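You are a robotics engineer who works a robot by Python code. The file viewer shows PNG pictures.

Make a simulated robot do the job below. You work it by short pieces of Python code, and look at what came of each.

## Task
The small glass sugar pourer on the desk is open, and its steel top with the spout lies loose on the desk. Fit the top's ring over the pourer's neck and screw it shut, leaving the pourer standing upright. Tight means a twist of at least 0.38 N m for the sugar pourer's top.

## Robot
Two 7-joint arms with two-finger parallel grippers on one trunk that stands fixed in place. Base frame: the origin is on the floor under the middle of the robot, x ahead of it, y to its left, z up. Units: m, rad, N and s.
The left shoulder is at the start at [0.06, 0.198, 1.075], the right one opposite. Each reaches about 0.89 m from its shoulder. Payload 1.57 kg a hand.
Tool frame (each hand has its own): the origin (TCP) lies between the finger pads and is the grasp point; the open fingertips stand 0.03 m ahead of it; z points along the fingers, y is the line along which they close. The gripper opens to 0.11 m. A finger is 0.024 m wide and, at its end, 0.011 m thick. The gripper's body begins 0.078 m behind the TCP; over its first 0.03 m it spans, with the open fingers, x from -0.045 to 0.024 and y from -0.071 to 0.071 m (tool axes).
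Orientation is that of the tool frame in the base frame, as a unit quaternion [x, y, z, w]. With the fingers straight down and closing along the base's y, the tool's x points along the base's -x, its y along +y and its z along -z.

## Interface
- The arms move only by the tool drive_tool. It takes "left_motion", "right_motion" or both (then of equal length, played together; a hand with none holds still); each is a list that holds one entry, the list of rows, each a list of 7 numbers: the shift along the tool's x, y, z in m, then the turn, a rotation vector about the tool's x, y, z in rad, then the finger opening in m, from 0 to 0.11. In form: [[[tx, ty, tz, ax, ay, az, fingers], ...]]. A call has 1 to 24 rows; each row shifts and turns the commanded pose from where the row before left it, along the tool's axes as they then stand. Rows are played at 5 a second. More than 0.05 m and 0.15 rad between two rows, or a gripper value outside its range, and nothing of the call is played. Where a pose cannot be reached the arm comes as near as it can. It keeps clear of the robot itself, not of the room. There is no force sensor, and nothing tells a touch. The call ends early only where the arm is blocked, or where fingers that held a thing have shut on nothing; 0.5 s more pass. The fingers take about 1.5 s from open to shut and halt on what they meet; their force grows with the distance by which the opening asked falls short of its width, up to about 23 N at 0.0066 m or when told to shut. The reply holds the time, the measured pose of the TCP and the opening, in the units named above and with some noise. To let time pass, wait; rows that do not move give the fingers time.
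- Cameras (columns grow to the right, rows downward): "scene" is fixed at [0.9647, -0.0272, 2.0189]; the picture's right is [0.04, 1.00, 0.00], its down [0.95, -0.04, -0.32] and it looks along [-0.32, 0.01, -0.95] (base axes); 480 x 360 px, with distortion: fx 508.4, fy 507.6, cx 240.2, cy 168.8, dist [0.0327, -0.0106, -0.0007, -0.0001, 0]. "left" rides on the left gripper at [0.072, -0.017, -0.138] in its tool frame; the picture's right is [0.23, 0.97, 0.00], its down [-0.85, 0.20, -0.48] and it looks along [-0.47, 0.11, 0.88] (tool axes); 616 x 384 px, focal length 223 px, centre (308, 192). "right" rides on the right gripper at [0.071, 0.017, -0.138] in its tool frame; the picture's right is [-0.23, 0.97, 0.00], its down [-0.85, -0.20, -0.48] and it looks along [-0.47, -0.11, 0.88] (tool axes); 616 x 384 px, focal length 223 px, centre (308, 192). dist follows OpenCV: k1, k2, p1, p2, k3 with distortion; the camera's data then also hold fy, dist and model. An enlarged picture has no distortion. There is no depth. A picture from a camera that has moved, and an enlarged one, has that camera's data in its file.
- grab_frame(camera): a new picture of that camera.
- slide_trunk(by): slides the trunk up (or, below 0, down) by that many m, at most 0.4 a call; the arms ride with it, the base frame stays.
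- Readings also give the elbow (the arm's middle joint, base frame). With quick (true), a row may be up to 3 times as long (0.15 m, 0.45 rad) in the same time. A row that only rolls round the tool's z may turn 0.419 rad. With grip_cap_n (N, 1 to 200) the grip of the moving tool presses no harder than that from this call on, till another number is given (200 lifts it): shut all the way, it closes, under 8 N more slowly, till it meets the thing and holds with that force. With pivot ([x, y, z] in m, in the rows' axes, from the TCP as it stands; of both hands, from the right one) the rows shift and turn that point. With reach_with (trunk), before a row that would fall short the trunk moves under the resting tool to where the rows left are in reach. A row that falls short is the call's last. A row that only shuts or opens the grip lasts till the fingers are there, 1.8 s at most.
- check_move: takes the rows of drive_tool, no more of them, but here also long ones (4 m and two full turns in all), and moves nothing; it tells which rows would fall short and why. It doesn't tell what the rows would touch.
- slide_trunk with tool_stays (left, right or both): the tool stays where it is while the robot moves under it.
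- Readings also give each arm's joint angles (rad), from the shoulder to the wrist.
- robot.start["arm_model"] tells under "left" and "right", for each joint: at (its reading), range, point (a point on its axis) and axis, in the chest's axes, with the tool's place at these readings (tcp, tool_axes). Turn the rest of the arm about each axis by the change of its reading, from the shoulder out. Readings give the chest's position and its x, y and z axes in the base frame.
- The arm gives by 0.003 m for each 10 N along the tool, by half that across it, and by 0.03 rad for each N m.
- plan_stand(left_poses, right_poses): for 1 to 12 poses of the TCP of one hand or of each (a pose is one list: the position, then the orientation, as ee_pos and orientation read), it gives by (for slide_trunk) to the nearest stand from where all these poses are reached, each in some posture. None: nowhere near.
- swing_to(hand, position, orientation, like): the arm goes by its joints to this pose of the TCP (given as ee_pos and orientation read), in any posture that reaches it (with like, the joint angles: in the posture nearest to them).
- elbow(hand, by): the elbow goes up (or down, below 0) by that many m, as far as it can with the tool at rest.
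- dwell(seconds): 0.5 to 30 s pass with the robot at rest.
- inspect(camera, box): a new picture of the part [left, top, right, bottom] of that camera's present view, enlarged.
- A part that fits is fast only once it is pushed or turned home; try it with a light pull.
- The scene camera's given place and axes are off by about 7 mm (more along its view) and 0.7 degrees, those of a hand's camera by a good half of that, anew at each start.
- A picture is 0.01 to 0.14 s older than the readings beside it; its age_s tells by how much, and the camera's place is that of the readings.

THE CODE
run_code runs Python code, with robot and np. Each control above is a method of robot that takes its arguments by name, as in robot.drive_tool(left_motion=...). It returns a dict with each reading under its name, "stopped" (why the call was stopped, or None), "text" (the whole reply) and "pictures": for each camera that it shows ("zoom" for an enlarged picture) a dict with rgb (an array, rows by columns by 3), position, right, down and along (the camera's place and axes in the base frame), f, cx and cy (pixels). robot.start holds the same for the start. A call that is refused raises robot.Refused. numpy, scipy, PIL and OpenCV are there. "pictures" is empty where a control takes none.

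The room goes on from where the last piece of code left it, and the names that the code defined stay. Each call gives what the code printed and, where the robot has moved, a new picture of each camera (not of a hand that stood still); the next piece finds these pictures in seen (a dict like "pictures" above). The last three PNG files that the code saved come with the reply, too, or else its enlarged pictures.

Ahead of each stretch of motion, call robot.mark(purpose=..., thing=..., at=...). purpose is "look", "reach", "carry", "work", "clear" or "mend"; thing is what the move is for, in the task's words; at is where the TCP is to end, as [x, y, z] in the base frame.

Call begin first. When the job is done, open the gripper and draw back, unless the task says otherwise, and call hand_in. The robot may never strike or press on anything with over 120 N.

Request:
begin()

```text
The code runs in /workdir/runs/start0.
t: 0.0
left_ee_pos: [0.4651, 0.2364, 1.088]
left_orientation: [0.0, 1.0, 0.0, -0.001]
left_grip_width: 0.1098
left_joint angles: [-0.445, 0.127, -0.347, 1.703, -0.312, 1.365, 0.171]
left_elbow: [0.1326, 0.2809, 1.3664]
right_ee_pos: [0.4944, -0.247, 1.0646]
right_orientation: [-0.001, 1.0, 0.001, -0.001]
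right_grip_width: 0.11
right_joint angles: [-0.271, 0.225, -0.222, 1.627, -0.309, 1.325, 0.133]
right_elbow: [0.1626, -0.2789, 1.3548]
trunk travel left (down, up): [-0.523, 0.067]
chest position: [0.0014, -0.0011, 1.0752]
chest axes: [[1.0, 0.0, -0.0015], [0.0, 1.0, 0.0], [0.0015, 0.0, 1.0]]
at 0 s; pictures: scene, right, left
```

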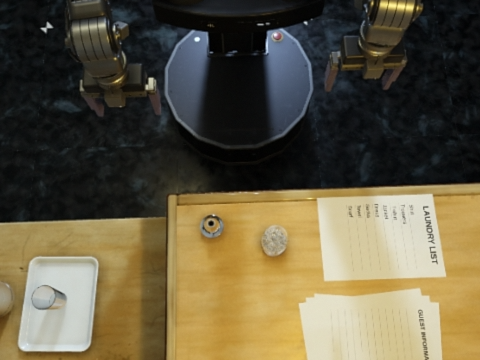

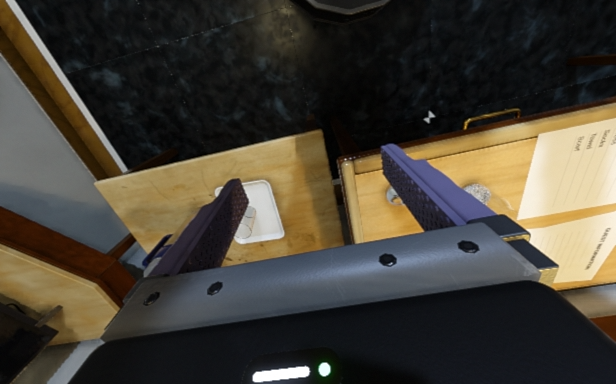

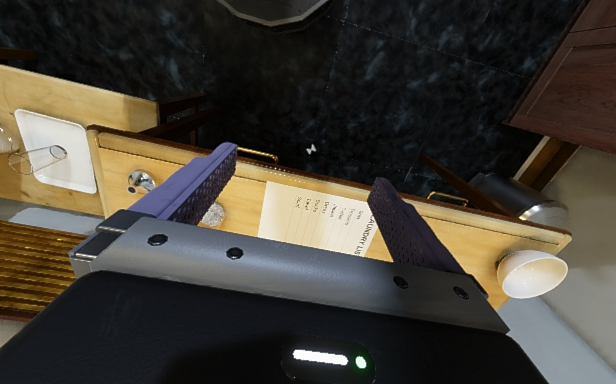

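```python
from PIL import Image
print(robot.start.keys())
print(robot.start['arm_model'])
for k,p in robot.start['pictures'].items():
    print(k,{a:b for a,b in p.items() if a!='rgb'})
z=robot.inspect(camera='scene',box=[180,190,310,280])
print(z['text'])
Image.fromarray(z['pictures']['zoom']['rgb']).save('z1.png')
print({a:b for a,b in z['pictures']['zoom'].items() if a!='rgb'})
z2=robot.inspect(camera='scene',box=[0,230,130,360])
Image.fromarray(z2['pictures']['zoom']['rgb']).save('z2.png')
z3=robot.inspect(camera='left',box=[100,140,250,240])
Image.fromarray(z3['pictures']['zoom']['rgb']).save('z3.png')
```

```text
dict_keys(['stopped', 'text', 't', 'left_ee_pos', 'left_orientation', 'left_grip_width', 'left_joint angles', 'left_elbow', 'right_ee_pos', 'right_orientation', 'right_grip_width', 'right_joint angles', 'right_elbow', 'trunk travel left (down, up)', 'chest position', 'chest axes', 'pictures', 'arm_model'])
{'left': {'at': [-0.44454, 0.12811, -0.34645, 1.70292, -0.31172, 1.36397, 0.17139], 'range': [[-2.25147, 2.25147], [-1.46608, 2.05949], [-2.56563, 2.56563], [0.03491, 2.56563], [-2.86234, 2.86234], [-1.41372, 1.41372], [-3.00197, 3.00197]], 'point': [[0.0586, 0.1435, -0.1502], [0.0584, 0.1984, 0.0003], [0.0689, 0.2251, 0.0882], [0.1292, 0.2826, 0.2903], [0.2413, 0.2744, 0.3021], [0.4611, 0.2364, 0.2558], [0.4613, 0.2364, 0.1858]], 'axis': [[-0.0014, 0.3429, 0.9394], [0.4305, 0.8481, -0.3089], [-0.1139, -0.2885, -0.9507], [0.1009, 0.9486, -0.2999], [-0.9648, 0.1669, 0.2034], [0.1706, 0.9853, 0.0004], [-0.002, -0.0001, 1.0]], 'slides': [False, False, False, False, False, False, False], 'tcp': [0.4616, 0.2364, 0.0128], 'tool_axes': [[-1.0, 0.0, -0.002], [0.0, 1.0, 0.0001], [0.002, 0.0001, -1.0]]}, 'right': {'at': [-0.26965, 0.2255, -0.22201, 1.6263, -0.30962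, 1.3254, 0.13299], 'range': [[-2.25147, 2.25147], [-1.46608, 2.05949], [-2.56563, 2.56563], [0.03491, 2.56563], [-2.86234, 2.86234], [-1.41372, 1.41372], [-3.00197, 3.00197]], 'point': [[0.0586, -0.1435, -0.1502], [0.0584, -0.1984, 0.0003], [0.0782, -0.2241, 0.0868], [0.1595, -0.28, 0.2819], [0.2723, -0.276, 0.2894], [0.4915, -0.2467, 0.2345], [0.4916, -0.2467, 0.1645]], 'axis': [[0.0014, 0.3429, -0.9394], [-0.267, 0.9054, 0.3301], [0.2141, -0.2782, 0.9364], [-0.0535, 0.9538, 0.2957], [0.962, 0.1287, -0.241], [-0.1326, 0.9912, -0.0001], [0.0019, 0.0002, -1.0]], 'slides': [False, False, False, False, False, False, False], 'tcp': [0.4919, -0.2467, -0.0085], 'tool_axes': [[-1.0, 0.0, -0.0019], [0.0, 1.0, 0.0002], [0.0019, 0.0002, -1.0]]}}
scene {'position': array([ 0.9647, -0.0272,  2.0189]), 'right': array([0.0444, 0.999 , 0.    ]), 'down': array([ 0.9451, -0.042 , -0.3242]), 'along': array([-0.3239,  0.0144, -0.946 ]), 'f': 508.4, 'cx': 240.2, 'cy': 168.8, 'fy': 507.6, 'dist': array([ 0.0327, -0.0106, -0.0007, -0.0001,  0.    ]), 'model': 'radial', 'age_s': 0.045}
right {'position': array([ 0.4249, -0.2302,  1.2033]), 'right': array([0.2274, 0.9739, 0.0022]), 'down': array([ 0.856 , -0.201 ,  0.4762]), 'along': array([ 0.4642, -0.1063, -0.8793]), 'f': 222.8, 'cx': 308.0, 'cy': 192.0, 'age_s': 0.029}
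left {'position': array([0.3933, 0.22  , 1.2236]), 'right': array([-2.267e-01,  9.739e-01, -5.000e-04]), 'down': array([0.8559, 0.1995, 0.4772]), 'along': array([ 0.4649,  0.1078, -0.8788]), 'f': 222.8, 'cx': 308.0, 'cy': 192.0, 'age_s': 0.027}
3.70 times; it has an f, cx and cy of its own
{'position': array([ 0.9647, -0.0272,  2.0189]), 'right': array([0.0444, 0.999 , 0.    ]), 'down': array([ 0.9451, -0.042 , -0.3242]), 'along': array([-0.3239,  0.0144, -0.946 ]), 'f': 1878.6, 'cx': 222.1, 'cy': -65.7, 'age_s': 0.045}
at 0 s; pictures: z1.png, z2.png, z3.png
```

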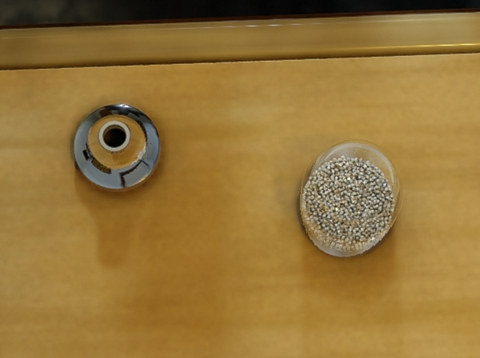

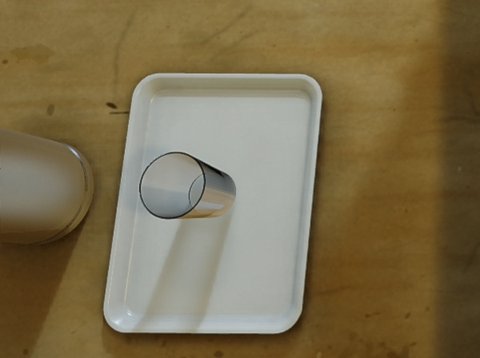

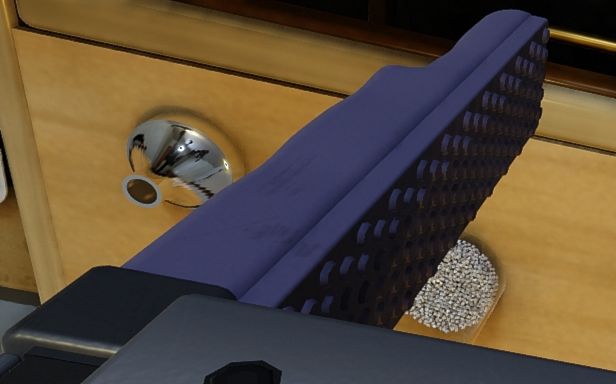

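```python
Z={}
def zoom(cam,box,name,scale=2):
    z=robot.inspect(camera=cam,box=box)
    p=z['pictures']['zoom']; Z[name]=p
    im=Image.fromarray(p['rgb'])
    im.resize((im.width*scale,im.height*scale),Image.LANCZOS).save(name+'.png')
    print(name,z['text'][:30],{a:b for a,b in p.items() if a!='rgb'})
    return p
zoom('scene',[172,196,252,256],'s_top')
zoom('scene',[234,210,314,270],'s_jar')
zoom('right',[370,165,510,235],'r_both')
```

```text
s_top 5.97 times; it has an f, cx an {'position': array([ 0.9647, -0.0272,  2.0189]), 'right': array([0.0444, 0.999 , 0.    ]), 'down': array([ 0.9451, -0.042 , -0.3242]), 'along': array([-0.3239,  0.0144, -0.946 ]), 'f': 3034.2, 'cx': 408.1, 'cy': -162.7, 'age_s': 0.045}
s_jar 5.97 times; it has an f, cx an {'position': array([ 0.9647, -0.0272,  2.0189]), 'right': array([0.0444, 0.999 , 0.    ]), 'down': array([ 0.9451, -0.042 , -0.3242]), 'along': array([-0.3239,  0.0144, -0.946 ]), 'f': 3034.2, 'cx': 38.4, 'cy': -246.2, 'age_s': 0.045}
r_both 4.40 times; it has an f, cx an {'position': array([ 0.4249, -0.2302,  1.2033]), 'right': array([0.2274, 0.9739, 0.0022]), 'down': array([ 0.856 , -0.201 ,  0.4762]), 'along': array([ 0.4642, -0.1063, -0.8793]), 'f': 980.2, 'cx': -272.8, 'cy': 156.8, 'age_s': 0.029}
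at 0 s; pictures: s_top.png, s_jar.png, r_both.png
```

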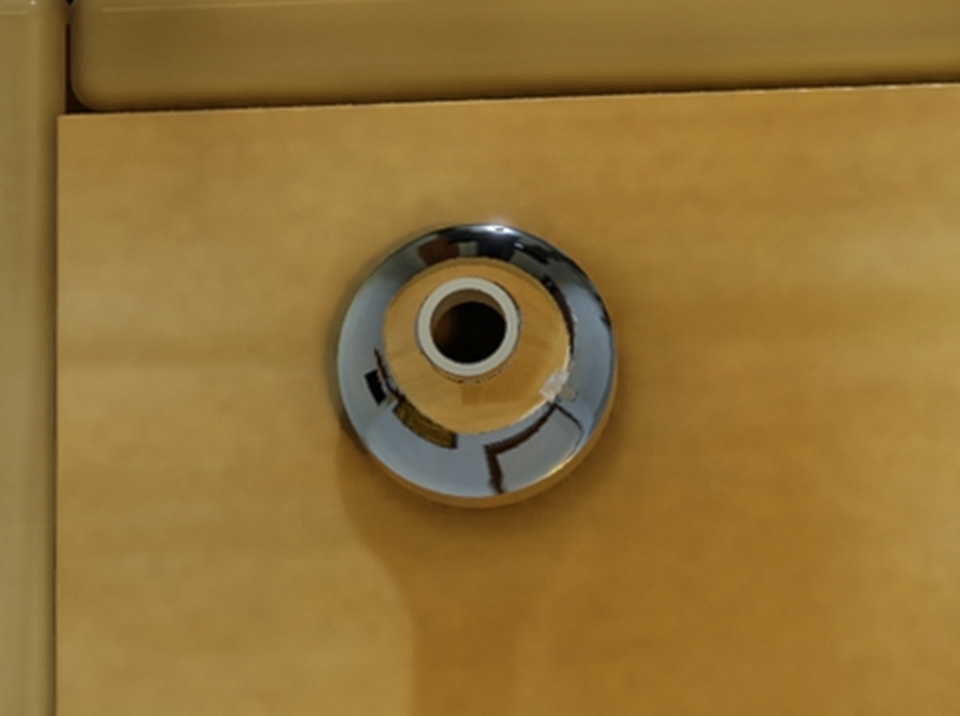

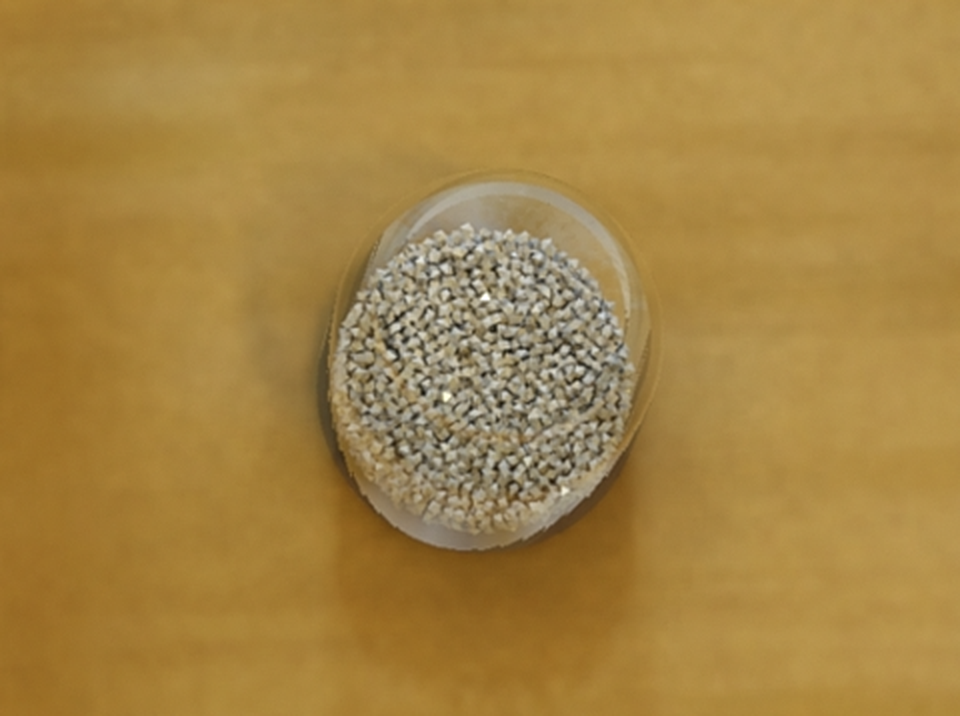

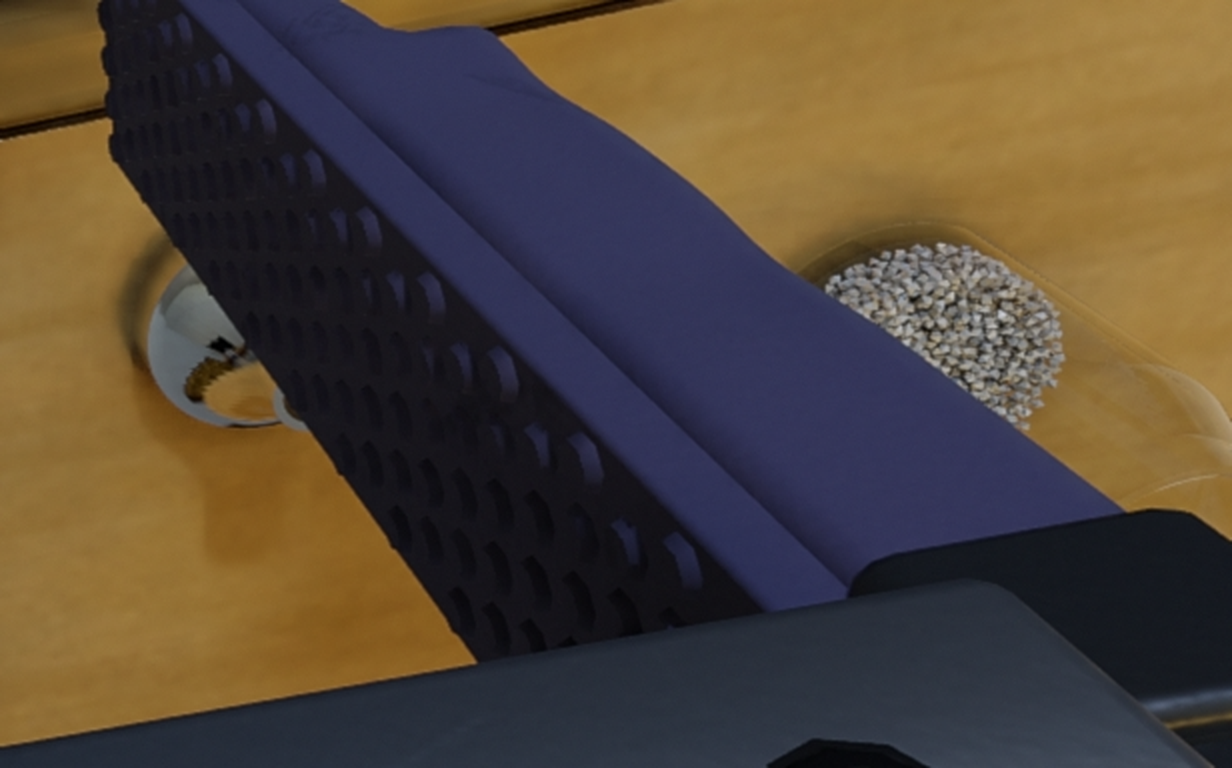

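```python
zoom('left',[90,150,193,214],'l_top')
zoom('left',[170,170,290,245],'l_jar')
zoom('right',[450,170,553,234],'r_jar')
```

```text
l_top 5.98 times; it has an f, cx an {'position': array([0.3933, 0.22  , 1.2236]), 'right': array([-2.267e-01,  9.739e-01, -5.000e-04]), 'down': array([0.8559, 0.1995, 0.4772]), 'along': array([ 0.4649,  0.1078, -0.8788]), 'f': 1332.3, 'cx': 1303.8, 'cy': 251.8, 'age_s': 0.027}
l_jar 5.12 times; it has an f, cx an {'position': array([0.3933, 0.22  , 1.2236]), 'right': array([-2.267e-01,  9.739e-01, -5.000e-04]), 'down': array([0.8559, 0.1995, 0.4772]), 'along': array([ 0.4649,  0.1078, -0.8788]), 'f': 1140.6, 'cx': 707.4, 'cy': 112.6, 'age_s': 0.027}
r_jar 5.98 times; it has an f, cx an {'position': array([ 0.4249, -0.2302,  1.2033]), 'right': array([0.2274, 0.9739, 0.0022]), 'down': array([ 0.856 , -0.201 ,  0.4762]), 'along': array([ 0.4642, -0.1063, -0.8793]), 'f': 1332.3, 'cx': -849.2, 'cy': 132.2, 'age_s': 0.029}
at 0 s; pictures: l_top.png, l_jar.png, r_jar.png
```

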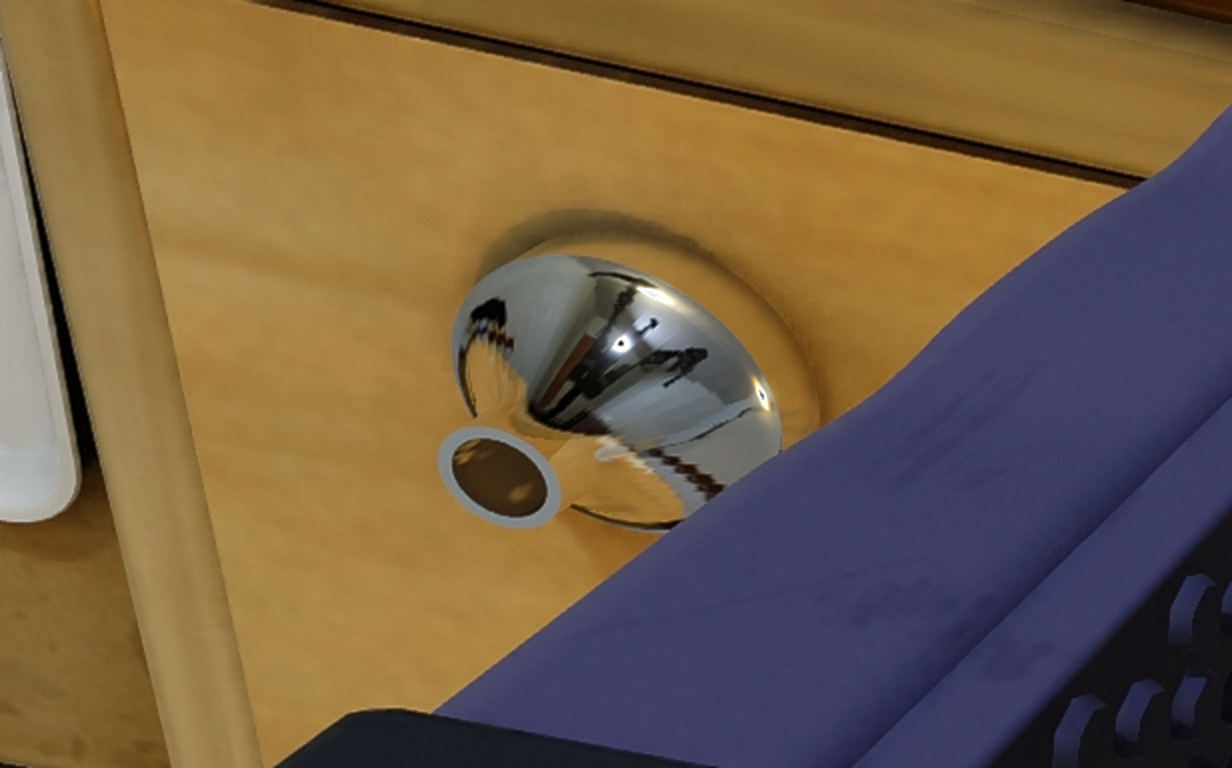

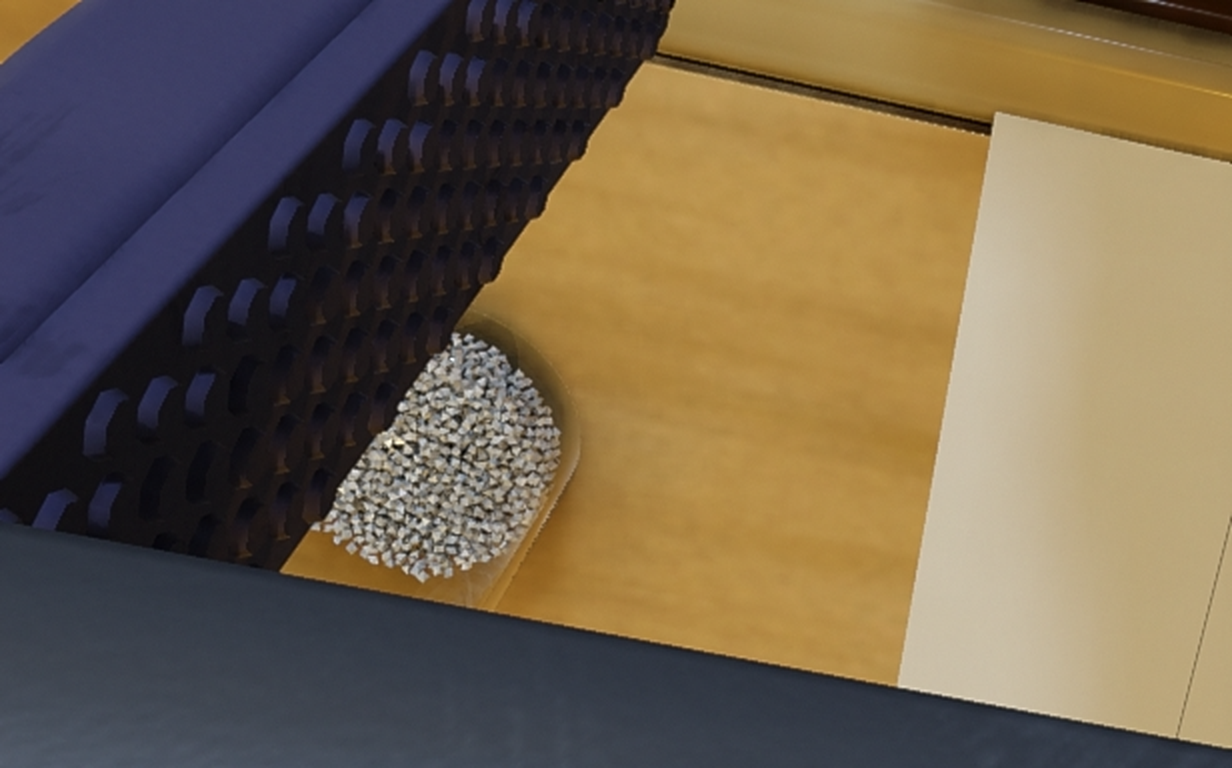

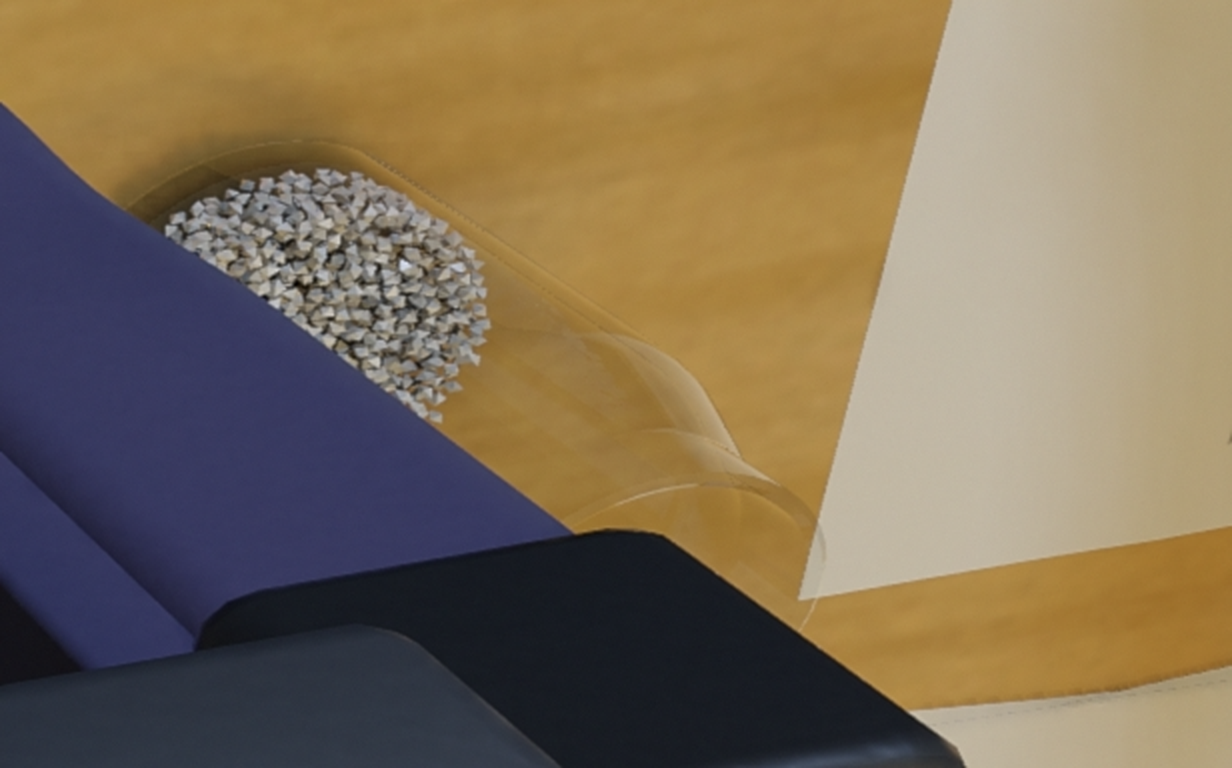

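```python
zoom('scene',[300,185,460,305],'s_pap')
zoom('right',[510,110,616,240],'r_pap')
zoom('left',[250,170,390,258],'l_pap')
```

```text
s_pap 2.99 times; it has an f, cx an {'position': array([ 0.9647, -0.0272,  2.0189]), 'right': array([0.0444, 0.999 , 0.    ]), 'down': array([ 0.9451, -0.042 , -0.3242]), 'along': array([-0.3239,  0.0144, -0.946 ]), 'f': 1519.3, 'cx': -175.9, 'cy': -48.7, 'age_s': 0.045}
r_pap 2.95 times; it has an f, cx an {'position': array([ 0.4249, -0.2302,  1.2033]), 'right': array([0.2274, 0.9739, 0.0022]), 'down': array([ 0.856 , -0.201 ,  0.4762]), 'along': array([ 0.4642, -0.1063, -0.8793]), 'f': 658.0, 'cx': -293.8, 'cy': 242.2, 'age_s': 0.029}
l_pap 4.36 times; it has an f, cx an {'position': array([0.3933, 0.22  , 1.2236]), 'right': array([-2.267e-01,  9.739e-01, -5.000e-04]), 'down': array([0.8559, 0.1995, 0.4772]), 'along': array([ 0.4649,  0.1078, -0.8788]), 'f': 972.1, 'cx': 255.6, 'cy': 96.0, 'age_s': 0.027}
at 0 s; pictures: s_pap.png, r_pap.png, l_pap.png
```

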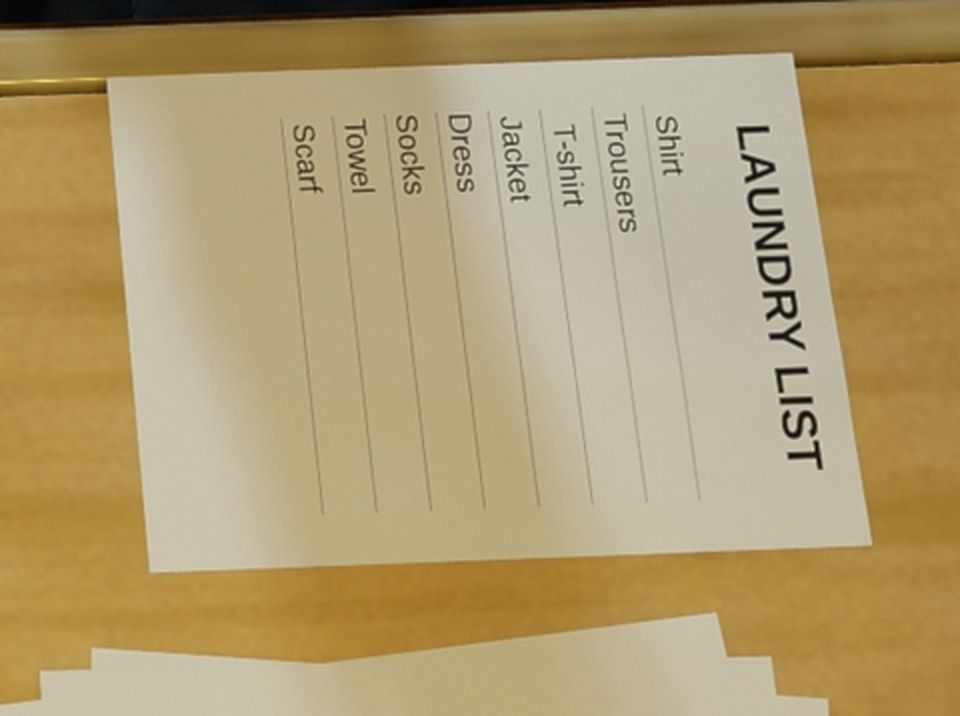

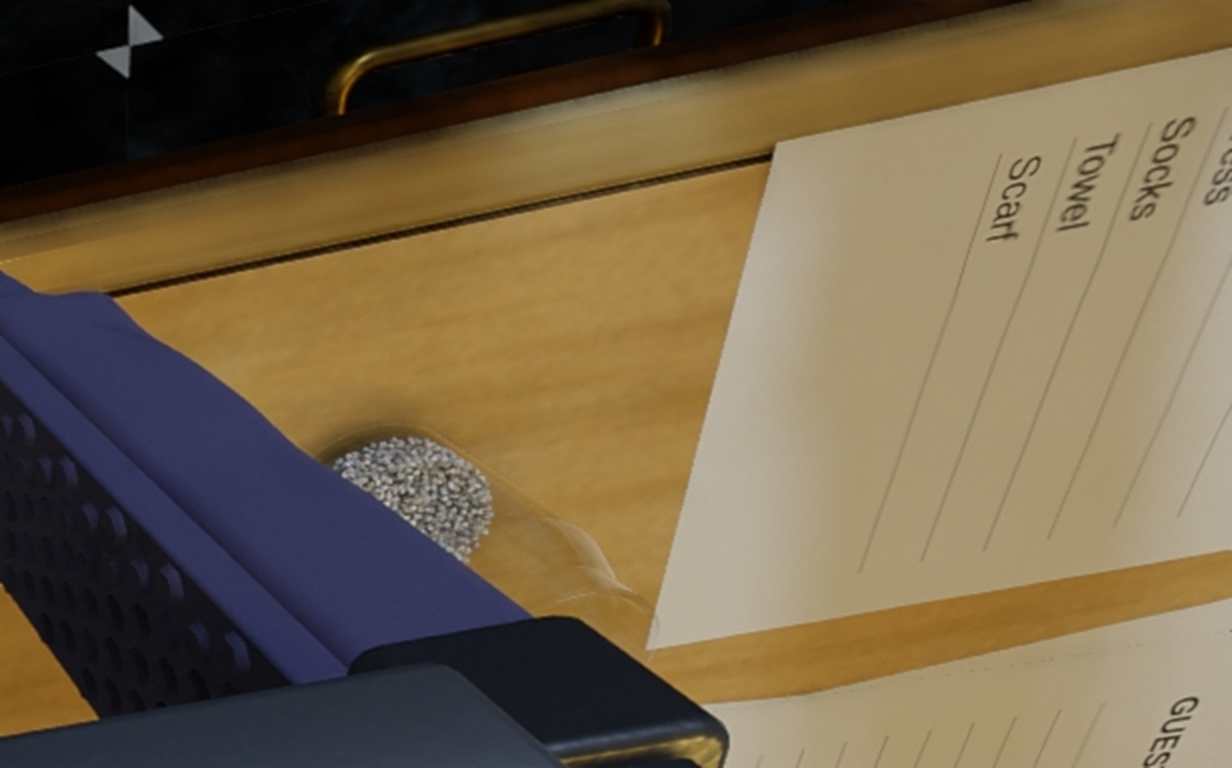

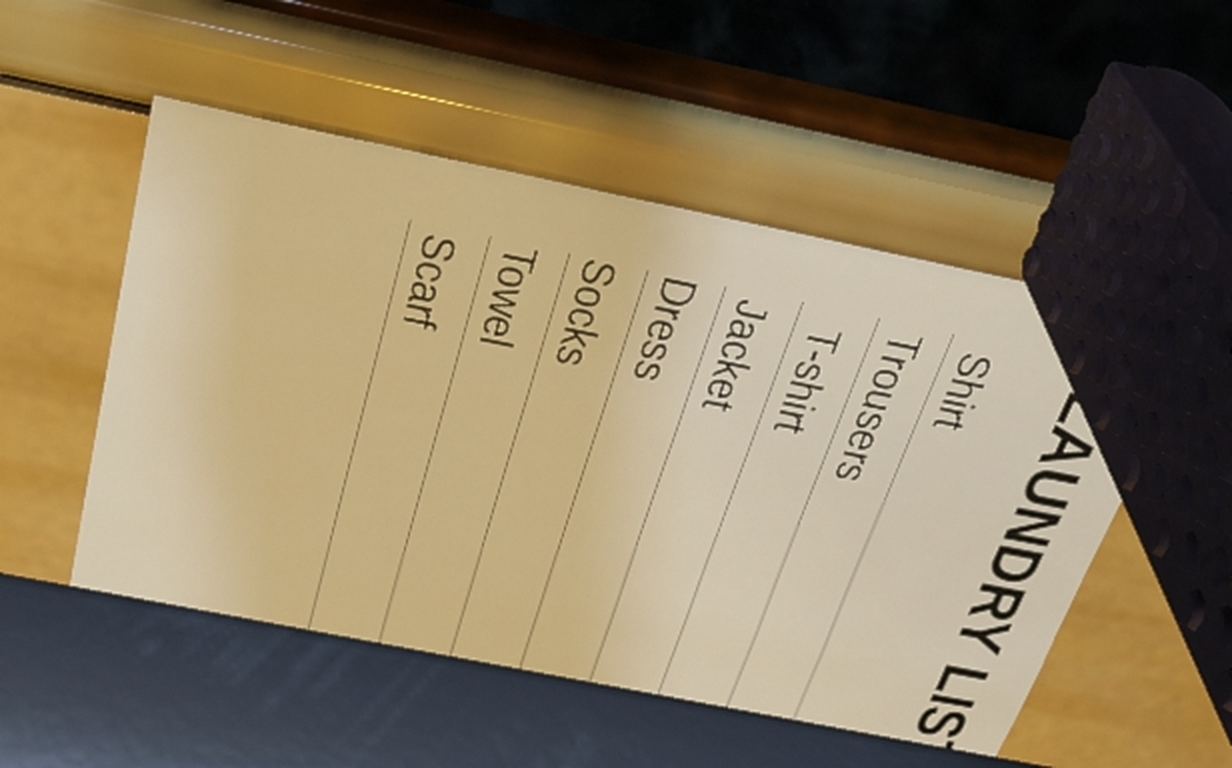

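```python
zoom('right',[310,130,413,194],'r_cor')
zoom('left',[60,110,163,174],'l_cor')
```

```text
r_cor 5.98 times; it has an f, cx an {'position': array([ 0.4249, -0.2302,  1.2033]), 'right': array([0.2274, 0.9739, 0.0022]), 'down': array([ 0.856 , -0.201 ,  0.4762]), 'along': array([ 0.4642, -0.1063, -0.8793]), 'f': 1332.3, 'cx': -12.0, 'cy': 371.4, 'age_s': 0.029}
l_cor 5.98 times; it has an f, cx an {'position': array([0.3933, 0.22  , 1.2236]), 'right': array([-2.267e-01,  9.739e-01, -5.000e-04]), 'down': array([0.8559, 0.1995, 0.4772]), 'along': array([ 0.4649,  0.1078, -0.8788]), 'f': 1332.3, 'cx': 1483.2, 'cy': 491.0, 'age_s': 0.027}
at 0 s; pictures: r_cor.png, l_cor.png
```

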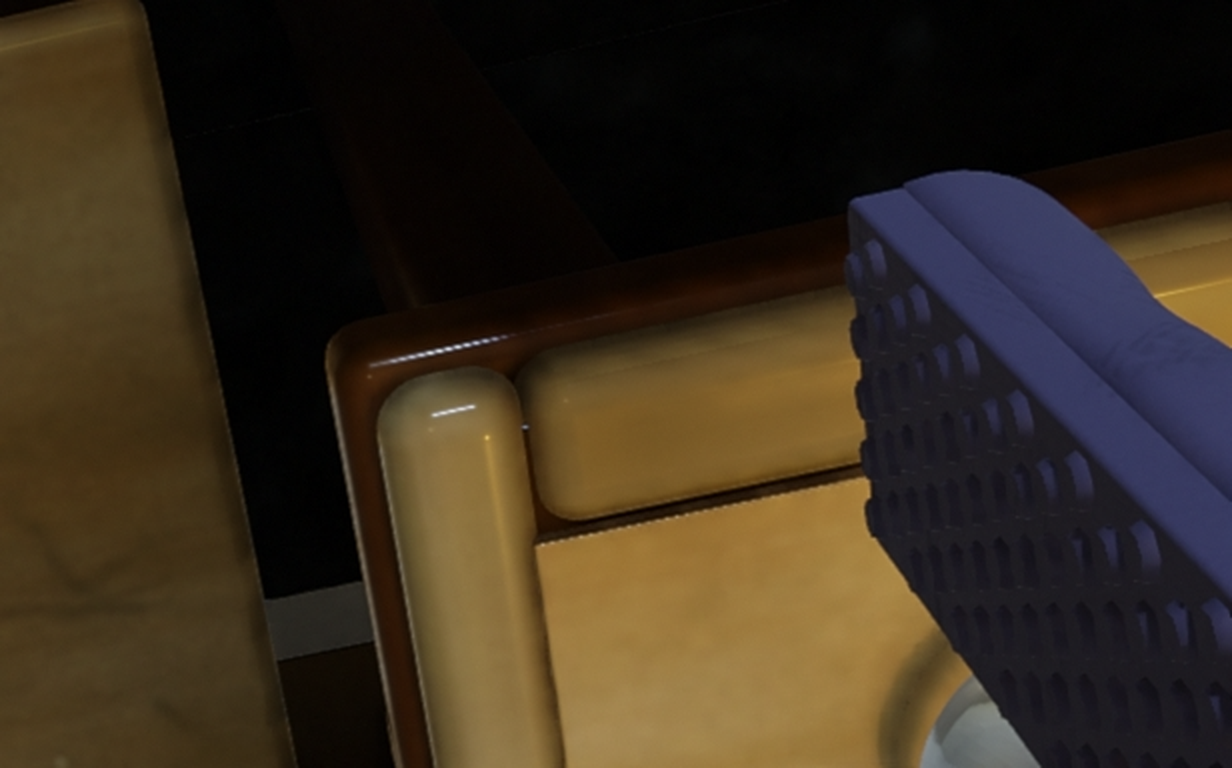

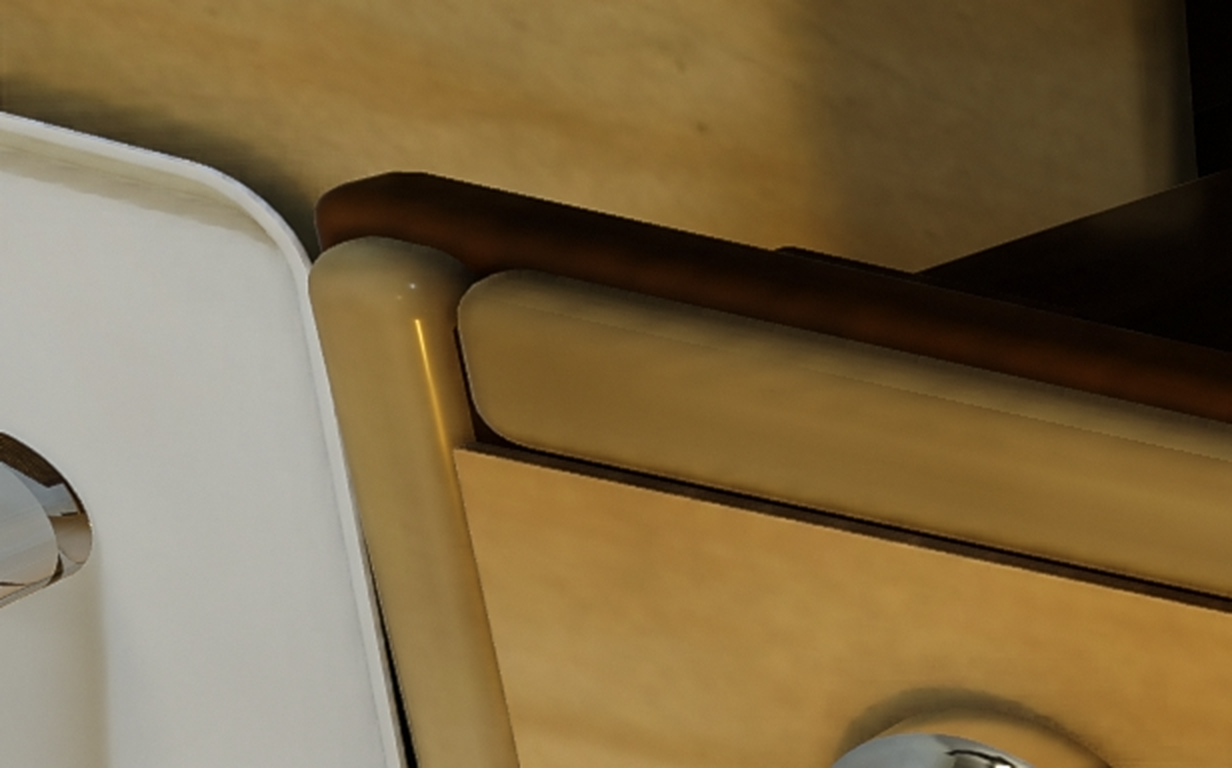

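```python
from scipy.spatial.transform import Rotation as R
from scipy.optimize import least_squares
np.set_printoptions(precision=4,suppress=True,linewidth=160)
def ray(p,u,v,s=2):
    u=(u)/s; v=(v)/s   # continuous coords, pixel edge origin
    d=p['along']+p['right']*(u-p['cx'])/p['f']+p['down']*(v-p['cy'])/p['f']
    return np.array(p['position']),d/np.linalg.norm(d)
def proj(p,X,s=2):
    d=np.asarray(X)-p['position']
    z=d@p['along']
    return np.stack([(p['cx']+p['f']*(d@p['right'])/z)*s,(p['cy']+p['f']*(d@p['down'])/z)*s],-1)
def tri(obs):
    A=np.zeros((3,3));b=np.zeros(3);rs=[]
    for n,u,v in obs:
        o,d=ray(Z[n],u,v); M=np.eye(3)-np.outer(d,d);A+=M;b+=M@o;rs.append((o,M))
    X=np.linalg.solve(A,b)
    return X,[round(1000*np.linalg.norm(M@(X-o)),1) for o,M in rs]
def onz(p,u,v,z,s=2):
    o,d=ray(p,u,v,s); return o+d*(z-o[2])/d[2]
F={'cor':[('s_top',58,116),('r_cor',535,545),('l_cor',455,449)],
'pap1':[('s_pap',107,77),('r_pap',777,143),('l_pap',154,96)],
'pap2':[('s_pap',150,573),('r_jar',799,600)],
'scarf0':[('s_pap',280,118),('r_pap',1001,153),('l_pap',410,220)],
'scarf1':[('s_pap',324,515),('r_pap',860,573)],
'socks0':[('s_pap',384,114),('r_pap',1150,123),('l_pap',569,253)],
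'shirt0':[('s_pap',642,106),('l_pap',953,335)],
'spout':[('s_top',468,327),('l_top',499,477)]}
for k,o in F.items():
    print(k,*tri(o), tri(o[1:]) if len(o)==3 else '')
```

```text
cor [ 0.6312 -0.1749  0.7734] [np.float64(2.4), np.float64(4.7), np.float64(3.0)] (array([ 0.6334, -0.177 ,  0.7702]), [np.float64(3.5), np.float64(3.5)])
pap1 [0.6267 0.1805 0.7744] [np.float64(2.6), np.float64(3.2), np.float64(2.2)] (array([0.6277, 0.1796, 0.7732]), [np.float64(2.4), np.float64(2.4)])
pap2 [0.8338 0.179  0.7769] [np.float64(1.7), np.float64(1.7)] 
scarf0 [0.6475 0.2522 0.7744] [np.float64(2.2), np.float64(2.5), np.float64(2.3)] (array([0.6479, 0.2511, 0.774 ]), [np.float64(2.1), np.float64(2.1)])
scarf1 [0.814  0.2517 0.7768] [np.float64(1.6), np.float64(1.6)] 
socks0 [0.6478 0.296  0.7743] [np.float64(2.4), np.float64(2.5), np.float64(2.4)] (array([0.6481, 0.2946, 0.7741]), [np.float64(2.1), np.float64(2.1)])
shirt0 [0.6481 0.4061 0.7727] [np.float64(2.2), np.float64(2.2)] 
spout [ 0.688  -0.0864  0.8151] [np.float64(1.2), np.float64(1.2)]
at 0 s; pictures: none, as the robot has not moved
```

```python
import cv2
camof=lambda n:{'s':'scene','l':'left','r':'right'}[n[0]]
def corr(p,e):
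    # e: 3 shift (camera axes), 3 rotvec (camera axes)
    Rc=np.stack([p['right'],p['down'],p['along']],1)
    U,_,Vt=np.linalg.svd(Rc);Rc=U@Vt
    R2=Rc@R.from_rotvec(e[3:]).as_matrix()
    q=dict(p);q['position']=p['position']+Rc@e[:3];q['right'],q['down'],q['along']=R2.T
    return q
keys=list(F)
def res(x):
    E={'scene':x[0:6],'left':x[6:12],'right':x[12:18]}
    r=[x[0:6]/np.array([.005,.005,.009,.008,.008,.008]),x[6:12]/np.array([.003]*3+[.0045]*3),x[12:18]/np.array([.003]*3+[.0045]*3)]
    for i,k in enumerate(keys):
        X=x[19+3*i:22+3*i]
        for n,u,v in F[k]:
            r.append((proj(corr(Z[n],E[camof(n)]),X)-[u,v])/2.0)
        if k not in('spout',): r.append([(X[2]-x[18])/0.0006])
    return np.concatenate(r)
x0=np.concatenate([np.zeros(18),[0.774]]+[tri(F[k])[0] for k in keys])
s=least_squares(res,x0,x_scale=0.003)
E={'scene':s.x[0:6],'left':s.x[6:12],'right':s.x[12:18]};print(E,s.x[18],s.cost)
for i,k in enumerate(keys):print(k,s.x[19+3*i:22+3*i])
print(np.sqrt(np.diag(np.linalg.inv(s.jac.T@s.jac)))[[18,-3,-2,-1]])
C=lambda n:corr(Z[n],E[camof(n)])
zd=s.x[18]
def fitcirc(obs,x0,fixz=None):
    def r(x):
        z=x[2] if fixz is None else fixz
        return [np.linalg.norm(onz(C(n),u,v,z)[:2]-x[:2])-x[3] for n,u,v in obs]+[1e-6*(x[2]-x0[2])]
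    s=least_squares(r,x0);return s.x,s.fun*1000
print('base',fitcirc([('s_jar',470,549),('s_jar',400,530),('s_jar',350,476),('s_jar',540,535),('s_jar',330,410),('r_jar',300,140),('r_jar',200,162),('r_jar',135,200),('l_jar',579,420),('l_jar',540,345),('l_jar',480,312)],[.72,.06,zd,.03],zd))
print('rim',fitcirc([('s_jar',505,181),('s_jar',420,208),('s_jar',600,220),('s_jar',640,300),('s_jar',500,445),('r_jar',700,473),('r_jar',790,492),('r_jar',827,555),('r_jar',805,627),('r_jar',600,500)],[.72,.06,.87,.03]))
print('topbase',fitcirc([('s_top',480,508),('s_top',420,494),('s_top',560,481),('l_top',610,229),('l_top',700,254),('l_top',790,330),('l_top',820,410)],[.69,-.09,zd,.03],zd))
print('topring',fitcirc([('s_top',478,224),('s_top',338,360),('s_top',613,360),('s_top',478,497),('l_top',560,254),('l_top',453,345),('l_top',700,308),('l_top',780,440),('l_top',640,530),('r_both',148,340),('r_both',240,428)],[.69,-.09,zd+.01,.03]))
```

```text
{'scene': array([-0.0011, -0.0006, -0.0015, -0.0032, -0.0027, -0.002 ]), 'left': array([-0.0003,  0.0016, -0.0007, -0.0004, -0.0012, -0.0046]), 'right': array([ 0.0002, -0.0017,  0.001 ,  0.0026, -0.0031,  0.0015])} 0.7717244212998019 2.515939937232042
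cor [ 0.6333 -0.1779  0.7716]
pap1 [0.6284 0.1786 0.7718]
pap2 [0.8352 0.1777 0.7717]
scarf0 [0.649  0.2505 0.7718]
scarf1 [0.8151 0.2504 0.7718]
socks0 [0.6492 0.2944 0.7717]
shirt0 [0.6501 0.4041 0.7717]
spout [ 0.6922 -0.09    0.8149]
[0.0046 0.0031 0.0024 0.0044]
base (array([0.7382, 0.0626, 0.7717, 0.0323]), array([ 0.1337,  0.972 ,  0.1442, -0.7468, -0.6889,  0.1103, -0.1097, -0.0397, -0.295 ,  0.7859, -0.266 ,  0.    ]))
rim (array([0.7403, 0.0619, 0.8691, 0.026 ]), array([-0.7598,  0.0794, -0.982 , -0.9081, -0.0792,  0.6284,  0.7679,  0.6699,  0.4663,  0.1172, -0.    ]))
topbase (array([ 0.6922, -0.0897,  0.7717,  0.0287]), array([ 0.1135, -0.1658,  0.0339,  0.1697, -0.1194, -0.1083,  0.0764,  0.    ]))
topring (array([ 0.6922, -0.09  ,  0.7836,  0.0286]), array([ 0.1661, -0.0994, -0.0941,  0.199 ,  0.28  , -0.142 , -0.3054,  0.0685, -0.0665, -0.0369,  0.0305,  0.    ]))
at 0 s; pictures: none, as the robot has not moved
```

```python
AM=robot.start['arm_model']
def fk(h,q,chest,cax=np.eye(3),full=False):
    m=AM[h];Rm=np.eye(3);t=np.zeros(3);pts=[]
    for i in range(7):
        a=np.array(m['axis'][i]);a/=np.linalg.norm(a);p=np.array(m['point'][i])
        pts.append(Rm@p+t)
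        Ri=R.from_rotvec(a*(q[i]-m['at'][i])).as_matrix()
        t=Rm@(p-Ri@p)+t;Rm=Rm@Ri
    P=Rm@np.array(m['tcp'])+t;T=Rm@np.array(m['tool_axes']).T
    if full:return [cax@p+chest for p in pts]
    return cax@P+chest,cax@T
def ik(h,P,T,chest,q0,w=1e-3):
    lo,hi=np.array(AM[h]['range']).T
    def r(q):
        p,t=fk(h,q,chest)
        return np.concatenate([p-P,0.3*R.from_matrix(t@T.T).as_rotvec(),w*(q-q0)])
    s=least_squares(r,np.clip(q0,lo+1e-3,hi-1e-3),bounds=(lo,hi));return s.x,np.linalg.norm(s.fun[:6])
st=robot.start
ch=np.array(st['chest position'])
print(fk('right',st['right_joint angles'],ch,np.array(st['chest axes']).T))
D0=np.diag([-1.,1,-1])
def down(a): return D0@R.from_rotvec([0,0,a]).as_matrix()
qr=np.array(st['right_joint angles']);ql=np.array(st['left_joint angles'])
for dz in (0,0.03,0.06):
    for P in ([0.692,-0.09,0.804],[0.692,-0.09,0.86],[0.692,-0.09,0.92],[0.739,0.062,0.89],[0.67,-0.08,0.89],[0.67,-0.08,0.92],[0.66,0,0.90]):
        q,e=ik('right',np.array(P),down(0),ch+[0,0,dz],qr);print(dz,P,q,round(e,4))
for P in ([0.692,-0.09,0.804],[0.692,-0.09,0.86],[0.739,0.062,0.89],[0.67,-0.08,0.89],[0.67,-0.08,0.92]):
    print(P,robot.plan_stand(right_poses=[P+[0,1,0,0]])['text'])
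```

```text
(array([ 0.4932, -0.2471,  1.0661]), array([[-1.    , -0.0012,  0.001 ],
       [-0.0012,  1.    ,  0.0009],
       [-0.001 ,  0.0009, -1.    ]]))
0 [0.692, -0.09, 0.804] [-0.1781  1.4297 -0.1334  0.4703 -0.221   1.306   0.2206] 0.0001
0 [0.692, -0.09, 0.86] [-0.2075  1.3471 -0.1332  0.4714 -0.2178  1.3927  0.22  ] 0.0001
0 [0.692, -0.09, 0.92] [-0.3101  1.226  -0.3624  0.5674 -0.0042  1.4137  0.1727] 0.008
0 [0.739, 0.062, 0.89] [-0.3755  1.5039 -0.0297  0.224  -0.2992  1.4121  0.3992] 0.0645
0 [0.67, -0.08, 0.89] [-0.2658  1.1613 -0.1396  0.755  -0.2216  1.3097  0.2716] 0.0
0 [0.67, -0.08, 0.92] [-0.2788  1.1385 -0.1389  0.7124 -0.2193  1.3771  0.267 ] 0.0
0 [0.66, 0, 0.9] [-0.3755  1.273  -0.1272  0.5939 -0.2113  1.3986  0.3802] 0.0
0.03 [0.692, -0.09, 0.804] [-0.1583  1.5029 -0.133   0.4134 -0.2222  1.2861  0.2152] 0.0001
0.03 [0.692, -0.09, 0.86] [-0.1928  1.3838 -0.1334  0.4855 -0.2196  1.3394  0.2218] 0.0001
0.03 [0.692, -0.09, 0.92] [-0.2777  1.3007 -0.3431  0.5004 -0.0143  1.4137  0.175 ] 0.0026
0.03 [0.739, 0.062, 0.89] [-0.3638  1.5446 -0.047   0.224  -0.2838  1.3718  0.3977] 0.0632
0.03 [0.67, -0.08, 0.89] [-0.2515  1.1944 -0.1402  0.7786 -0.224   1.2506  0.2745] 0.0
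0.03 [0.67, -0.08, 0.92] [-0.2658  1.1613 -0.1396  0.755  -0.2216  1.3097  0.2716] 0.0
0.03 [0.66, 0, 0.9] [-0.363   1.2971 -0.1281  0.6334 -0.2136  1.333   0.3844] 0.0
0.06 [0.692, -0.09, 0.804] [-0.1313  1.6282 -0.1311  0.2547 -0.2229  1.3133  0.1988] 0.0005
0.06 [0.692, -0.09, 0.86] [-0.1757  1.4381 -0.1334  0.4655 -0.2212  1.302   0.2202] 0.0001
0.06 [0.692, -0.09, 0.92] [-0.2075  1.3471 -0.1332  0.4714 -0.2178  1.3927  0.22  ] 0.0001
0.06 [0.739, 0.062, 0.89] [-0.3506  1.5854 -0.0531  0.2241 -0.2801  1.3297  0.3975] 0.0628
0.06 [0.67, -0.08, 0.89] [-0.236   1.2364 -0.1405  0.7853 -0.2264  1.1993  0.276 ] 0.0
0.06 [0.67, -0.08, 0.92] [-0.2515  1.1944 -0.1402  0.7786 -0.224   1.2506  0.2745] 0.0
0.06 [0.66, 0, 0.9] [-0.349   1.3338 -0.129   0.6493 -0.2158  1.2782  0.3866] 0.0
[0.692, -0.09, 0.804] by: None
[0.692, -0.09, 0.86] by: None
[0.739, 0.062, 0.89] by: None
[0.67, -0.08, 0.89] by: None
[0.67, -0.08, 0.92] by: None
at 0 s; pictures: scene
```

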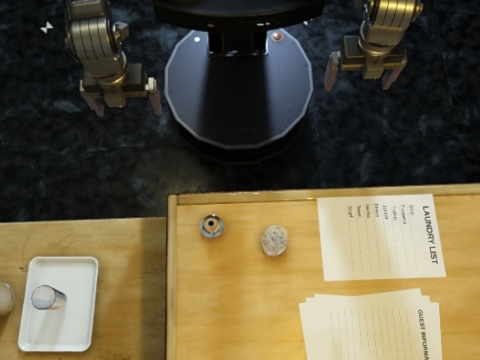

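```python
def pose(st,h): return np.array(st[h+'_ee_pos']),R.from_quat(st[h+'_orientation']).as_matrix()
def row(P0,T0,P1,T1,g):
    return [float(v) for v in np.concatenate([T0.T@(np.array(P1)-P0),R.from_matrix(T0.T@T1).as_rotvec(),[g]])]
P0,T0=pose(st,'right')
for P in ([0.692,-0.09,0.804],[0.692,-0.09,0.86],[0.68,-0.09,0.804],[0.67,-0.09,0.804],[0.67,-0.08,0.89],[0.65,-0.08,0.89],[0.62,-0.05,0.89],[0.58,-0.0,0.89]):
    r=robot.check_move(right_motion=[[row(P0,T0,P,down(0),0.09)]])
    print(P,r['text'],'|',robot.plan_stand(right_poses=[P+[0,1,0,0]])['text'])
print(r.keys())
```

```text
[0.692, -0.09, 0.804] every row is in reach | by: None
[0.692, -0.09, 0.86] every row is in reach | by: None
[0.68, -0.09, 0.804] every row is in reach | by: None
[0.67, -0.09, 0.804] every row is in reach | by: None
[0.67, -0.08, 0.89] every row is in reach | by: None
[0.65, -0.08, 0.89] every row is in reach | by: 0.0
[0.62, -0.05, 0.89] every row is in reach | by: 0.0
[0.58, -0.0, 0.89] every row is in reach | by: 0.0
dict_keys(['stopped', 'text', 'every row is in reach', 'pictures'])
at 0 s; pictures: scene
```

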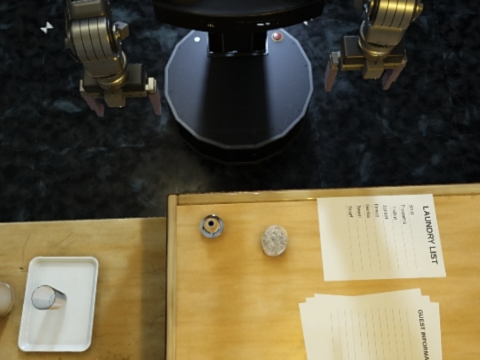

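```python
from scipy.spatial.transform import Slerp
def side(yaw,tilt):
    y,t=np.radians([yaw,tilt])
    z=np.array([np.cos(t)*np.cos(y),np.cos(t)*np.sin(y),-np.sin(t)])
    x=np.array([np.sin(t)*np.cos(y),np.sin(t)*np.sin(y),np.cos(t)])
    return np.stack([x,np.cross(z,x),z],1)
J=np.array([0.739,0.062,zd+0.042])
for yaw in (-25,-40,-55):
  for tilt in (20,):
    T=side(yaw,tilt)
    for sgn in (1,-1):
        for P in (J-0.08*T[:,2],J,np.array([0.668,-0.06,J[2]])):
            q0=ql.copy();q0[6]=sgn*2.6;q0[5]=0
            q,e=ik('left',P,T,ch,q0);print(yaw,tilt,sgn,P,q,round(e,4),fk('left',q,ch,full=True)[3])
```

```text
-25 20 1 [0.6709 0.0938 0.8411] [ 0.0651  0.9104 -0.0525  1.9074 -0.5086 -0.8185  3.002 ] 0.0 [0.3243 0.2704 1.2201]
-25 20 1 [0.739  0.062  0.8137] [ 0.0727  1.1162  0.0252  1.5694 -0.5    -0.6678  3.002 ] 0.0 [0.3516 0.2517 1.1655]
-25 20 1 [ 0.668  -0.06    0.8137] [-0.2878  1.1518 -0.0749  1.7514 -0.0816 -0.859   2.8835] 0.0 [0.3443 0.1525 1.1907]
-25 20 -1 [0.6709 0.0938 0.8411] [-0.2524  0.9712 -0.4091  1.9074 -0.4937 -0.937  -3.002 ] 0.0 [0.3275 0.1966 1.2321]
-25 20 -1 [0.739  0.062  0.8137] [-0.215   1.1585 -0.344   1.5693 -0.4788 -0.7843 -2.9547] 0.0 [0.3513 0.1809 1.1802]
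-25 20 -1 [ 0.668  -0.06    0.8137] [-0.6275  1.2381 -0.4531  1.7514 -0.06   -0.8808 -3.002 ] 0.0 [0.3132 0.0669 1.1979]
-40 20 1 [0.6814 0.1103 0.8411] [ 0.8317  1.1406  0.7608  1.7173 -1.3141 -0.2391  3.002 ] 0.0001 [0.2741 0.4194 1.1062]
-40 20 1 [0.739  0.062  0.8137] [ 0.7471  1.4416  0.9267  1.4212 -1.485  -0.0492  3.002 ] 0.0004 [0.3057 0.3805 1.0284]
-40 20 1 [ 0.668  -0.06    0.8137] [-0.0585  1.1286  0.0455  1.6887 -0.602  -0.7127  3.0017] 0.0 [0.3529 0.2137 1.1756]
-40 20 -1 [0.6814 0.1103 0.8411] [-0.0263  0.9656 -0.3278  1.7168 -1.0471 -0.9065 -2.7928] 0.0 [0.3326 0.252  1.2126]
-40 20 -1 [0.739  0.062  0.8137] [-0.0793  1.1736 -0.3147  1.4194 -1.0044 -0.8139 -2.6903] 0.0 [0.357  0.2157 1.1624]
-40 20 -1 [ 0.668  -0.06    0.8137] [-0.3356  1.1584 -0.2788  1.6886 -0.573  -0.8443 -3.002 ] 0.0 [0.3425 0.146  1.1923]
-55 20 1 [0.6959 0.1236 0.8411] [ 0.9049  1.3429  0.9814  1.3965 -0.0099  0.4501  1.4226] 0.0 [0.2717 0.4221 1.047 ]
-55 20 1 [0.739  0.062  0.8137] [0.6905 1.4832 0.9387 1.1516 0.0127 0.4413 1.4078] 0.0 [0.3165 0.3629 1.0215]
-55 20 1 [ 0.668  -0.06    0.8137] [ 0.6577  1.4852  0.9215  1.5506 -1.5648 -0.02    3.002 ] 0.005 [0.3219 0.3548 1.0233]
-55 20 -1 [0.6959 0.1236 0.8411] [-0.0058  1.0999 -0.4658  1.3959 -1.412  -1.1073 -2.4723] 0.0 [0.3489 0.2491 1.1752]
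-55 20 -1 [0.739  0.062  0.8137] [-0.0723  1.2966 -0.4742  1.1509 -1.3245 -1.0315 -2.3768] 0.0 [0.3654 0.2101 1.1272]
-55 20 -1 [ 0.668  -0.06    0.8137] [-0.2083  1.1778 -0.2582  1.529  -1.0867 -0.8537 -2.7491] 0.0 [0.3531 0.1773 1.1745]
at 0 s; pictures: none, as the robot has not moved
```

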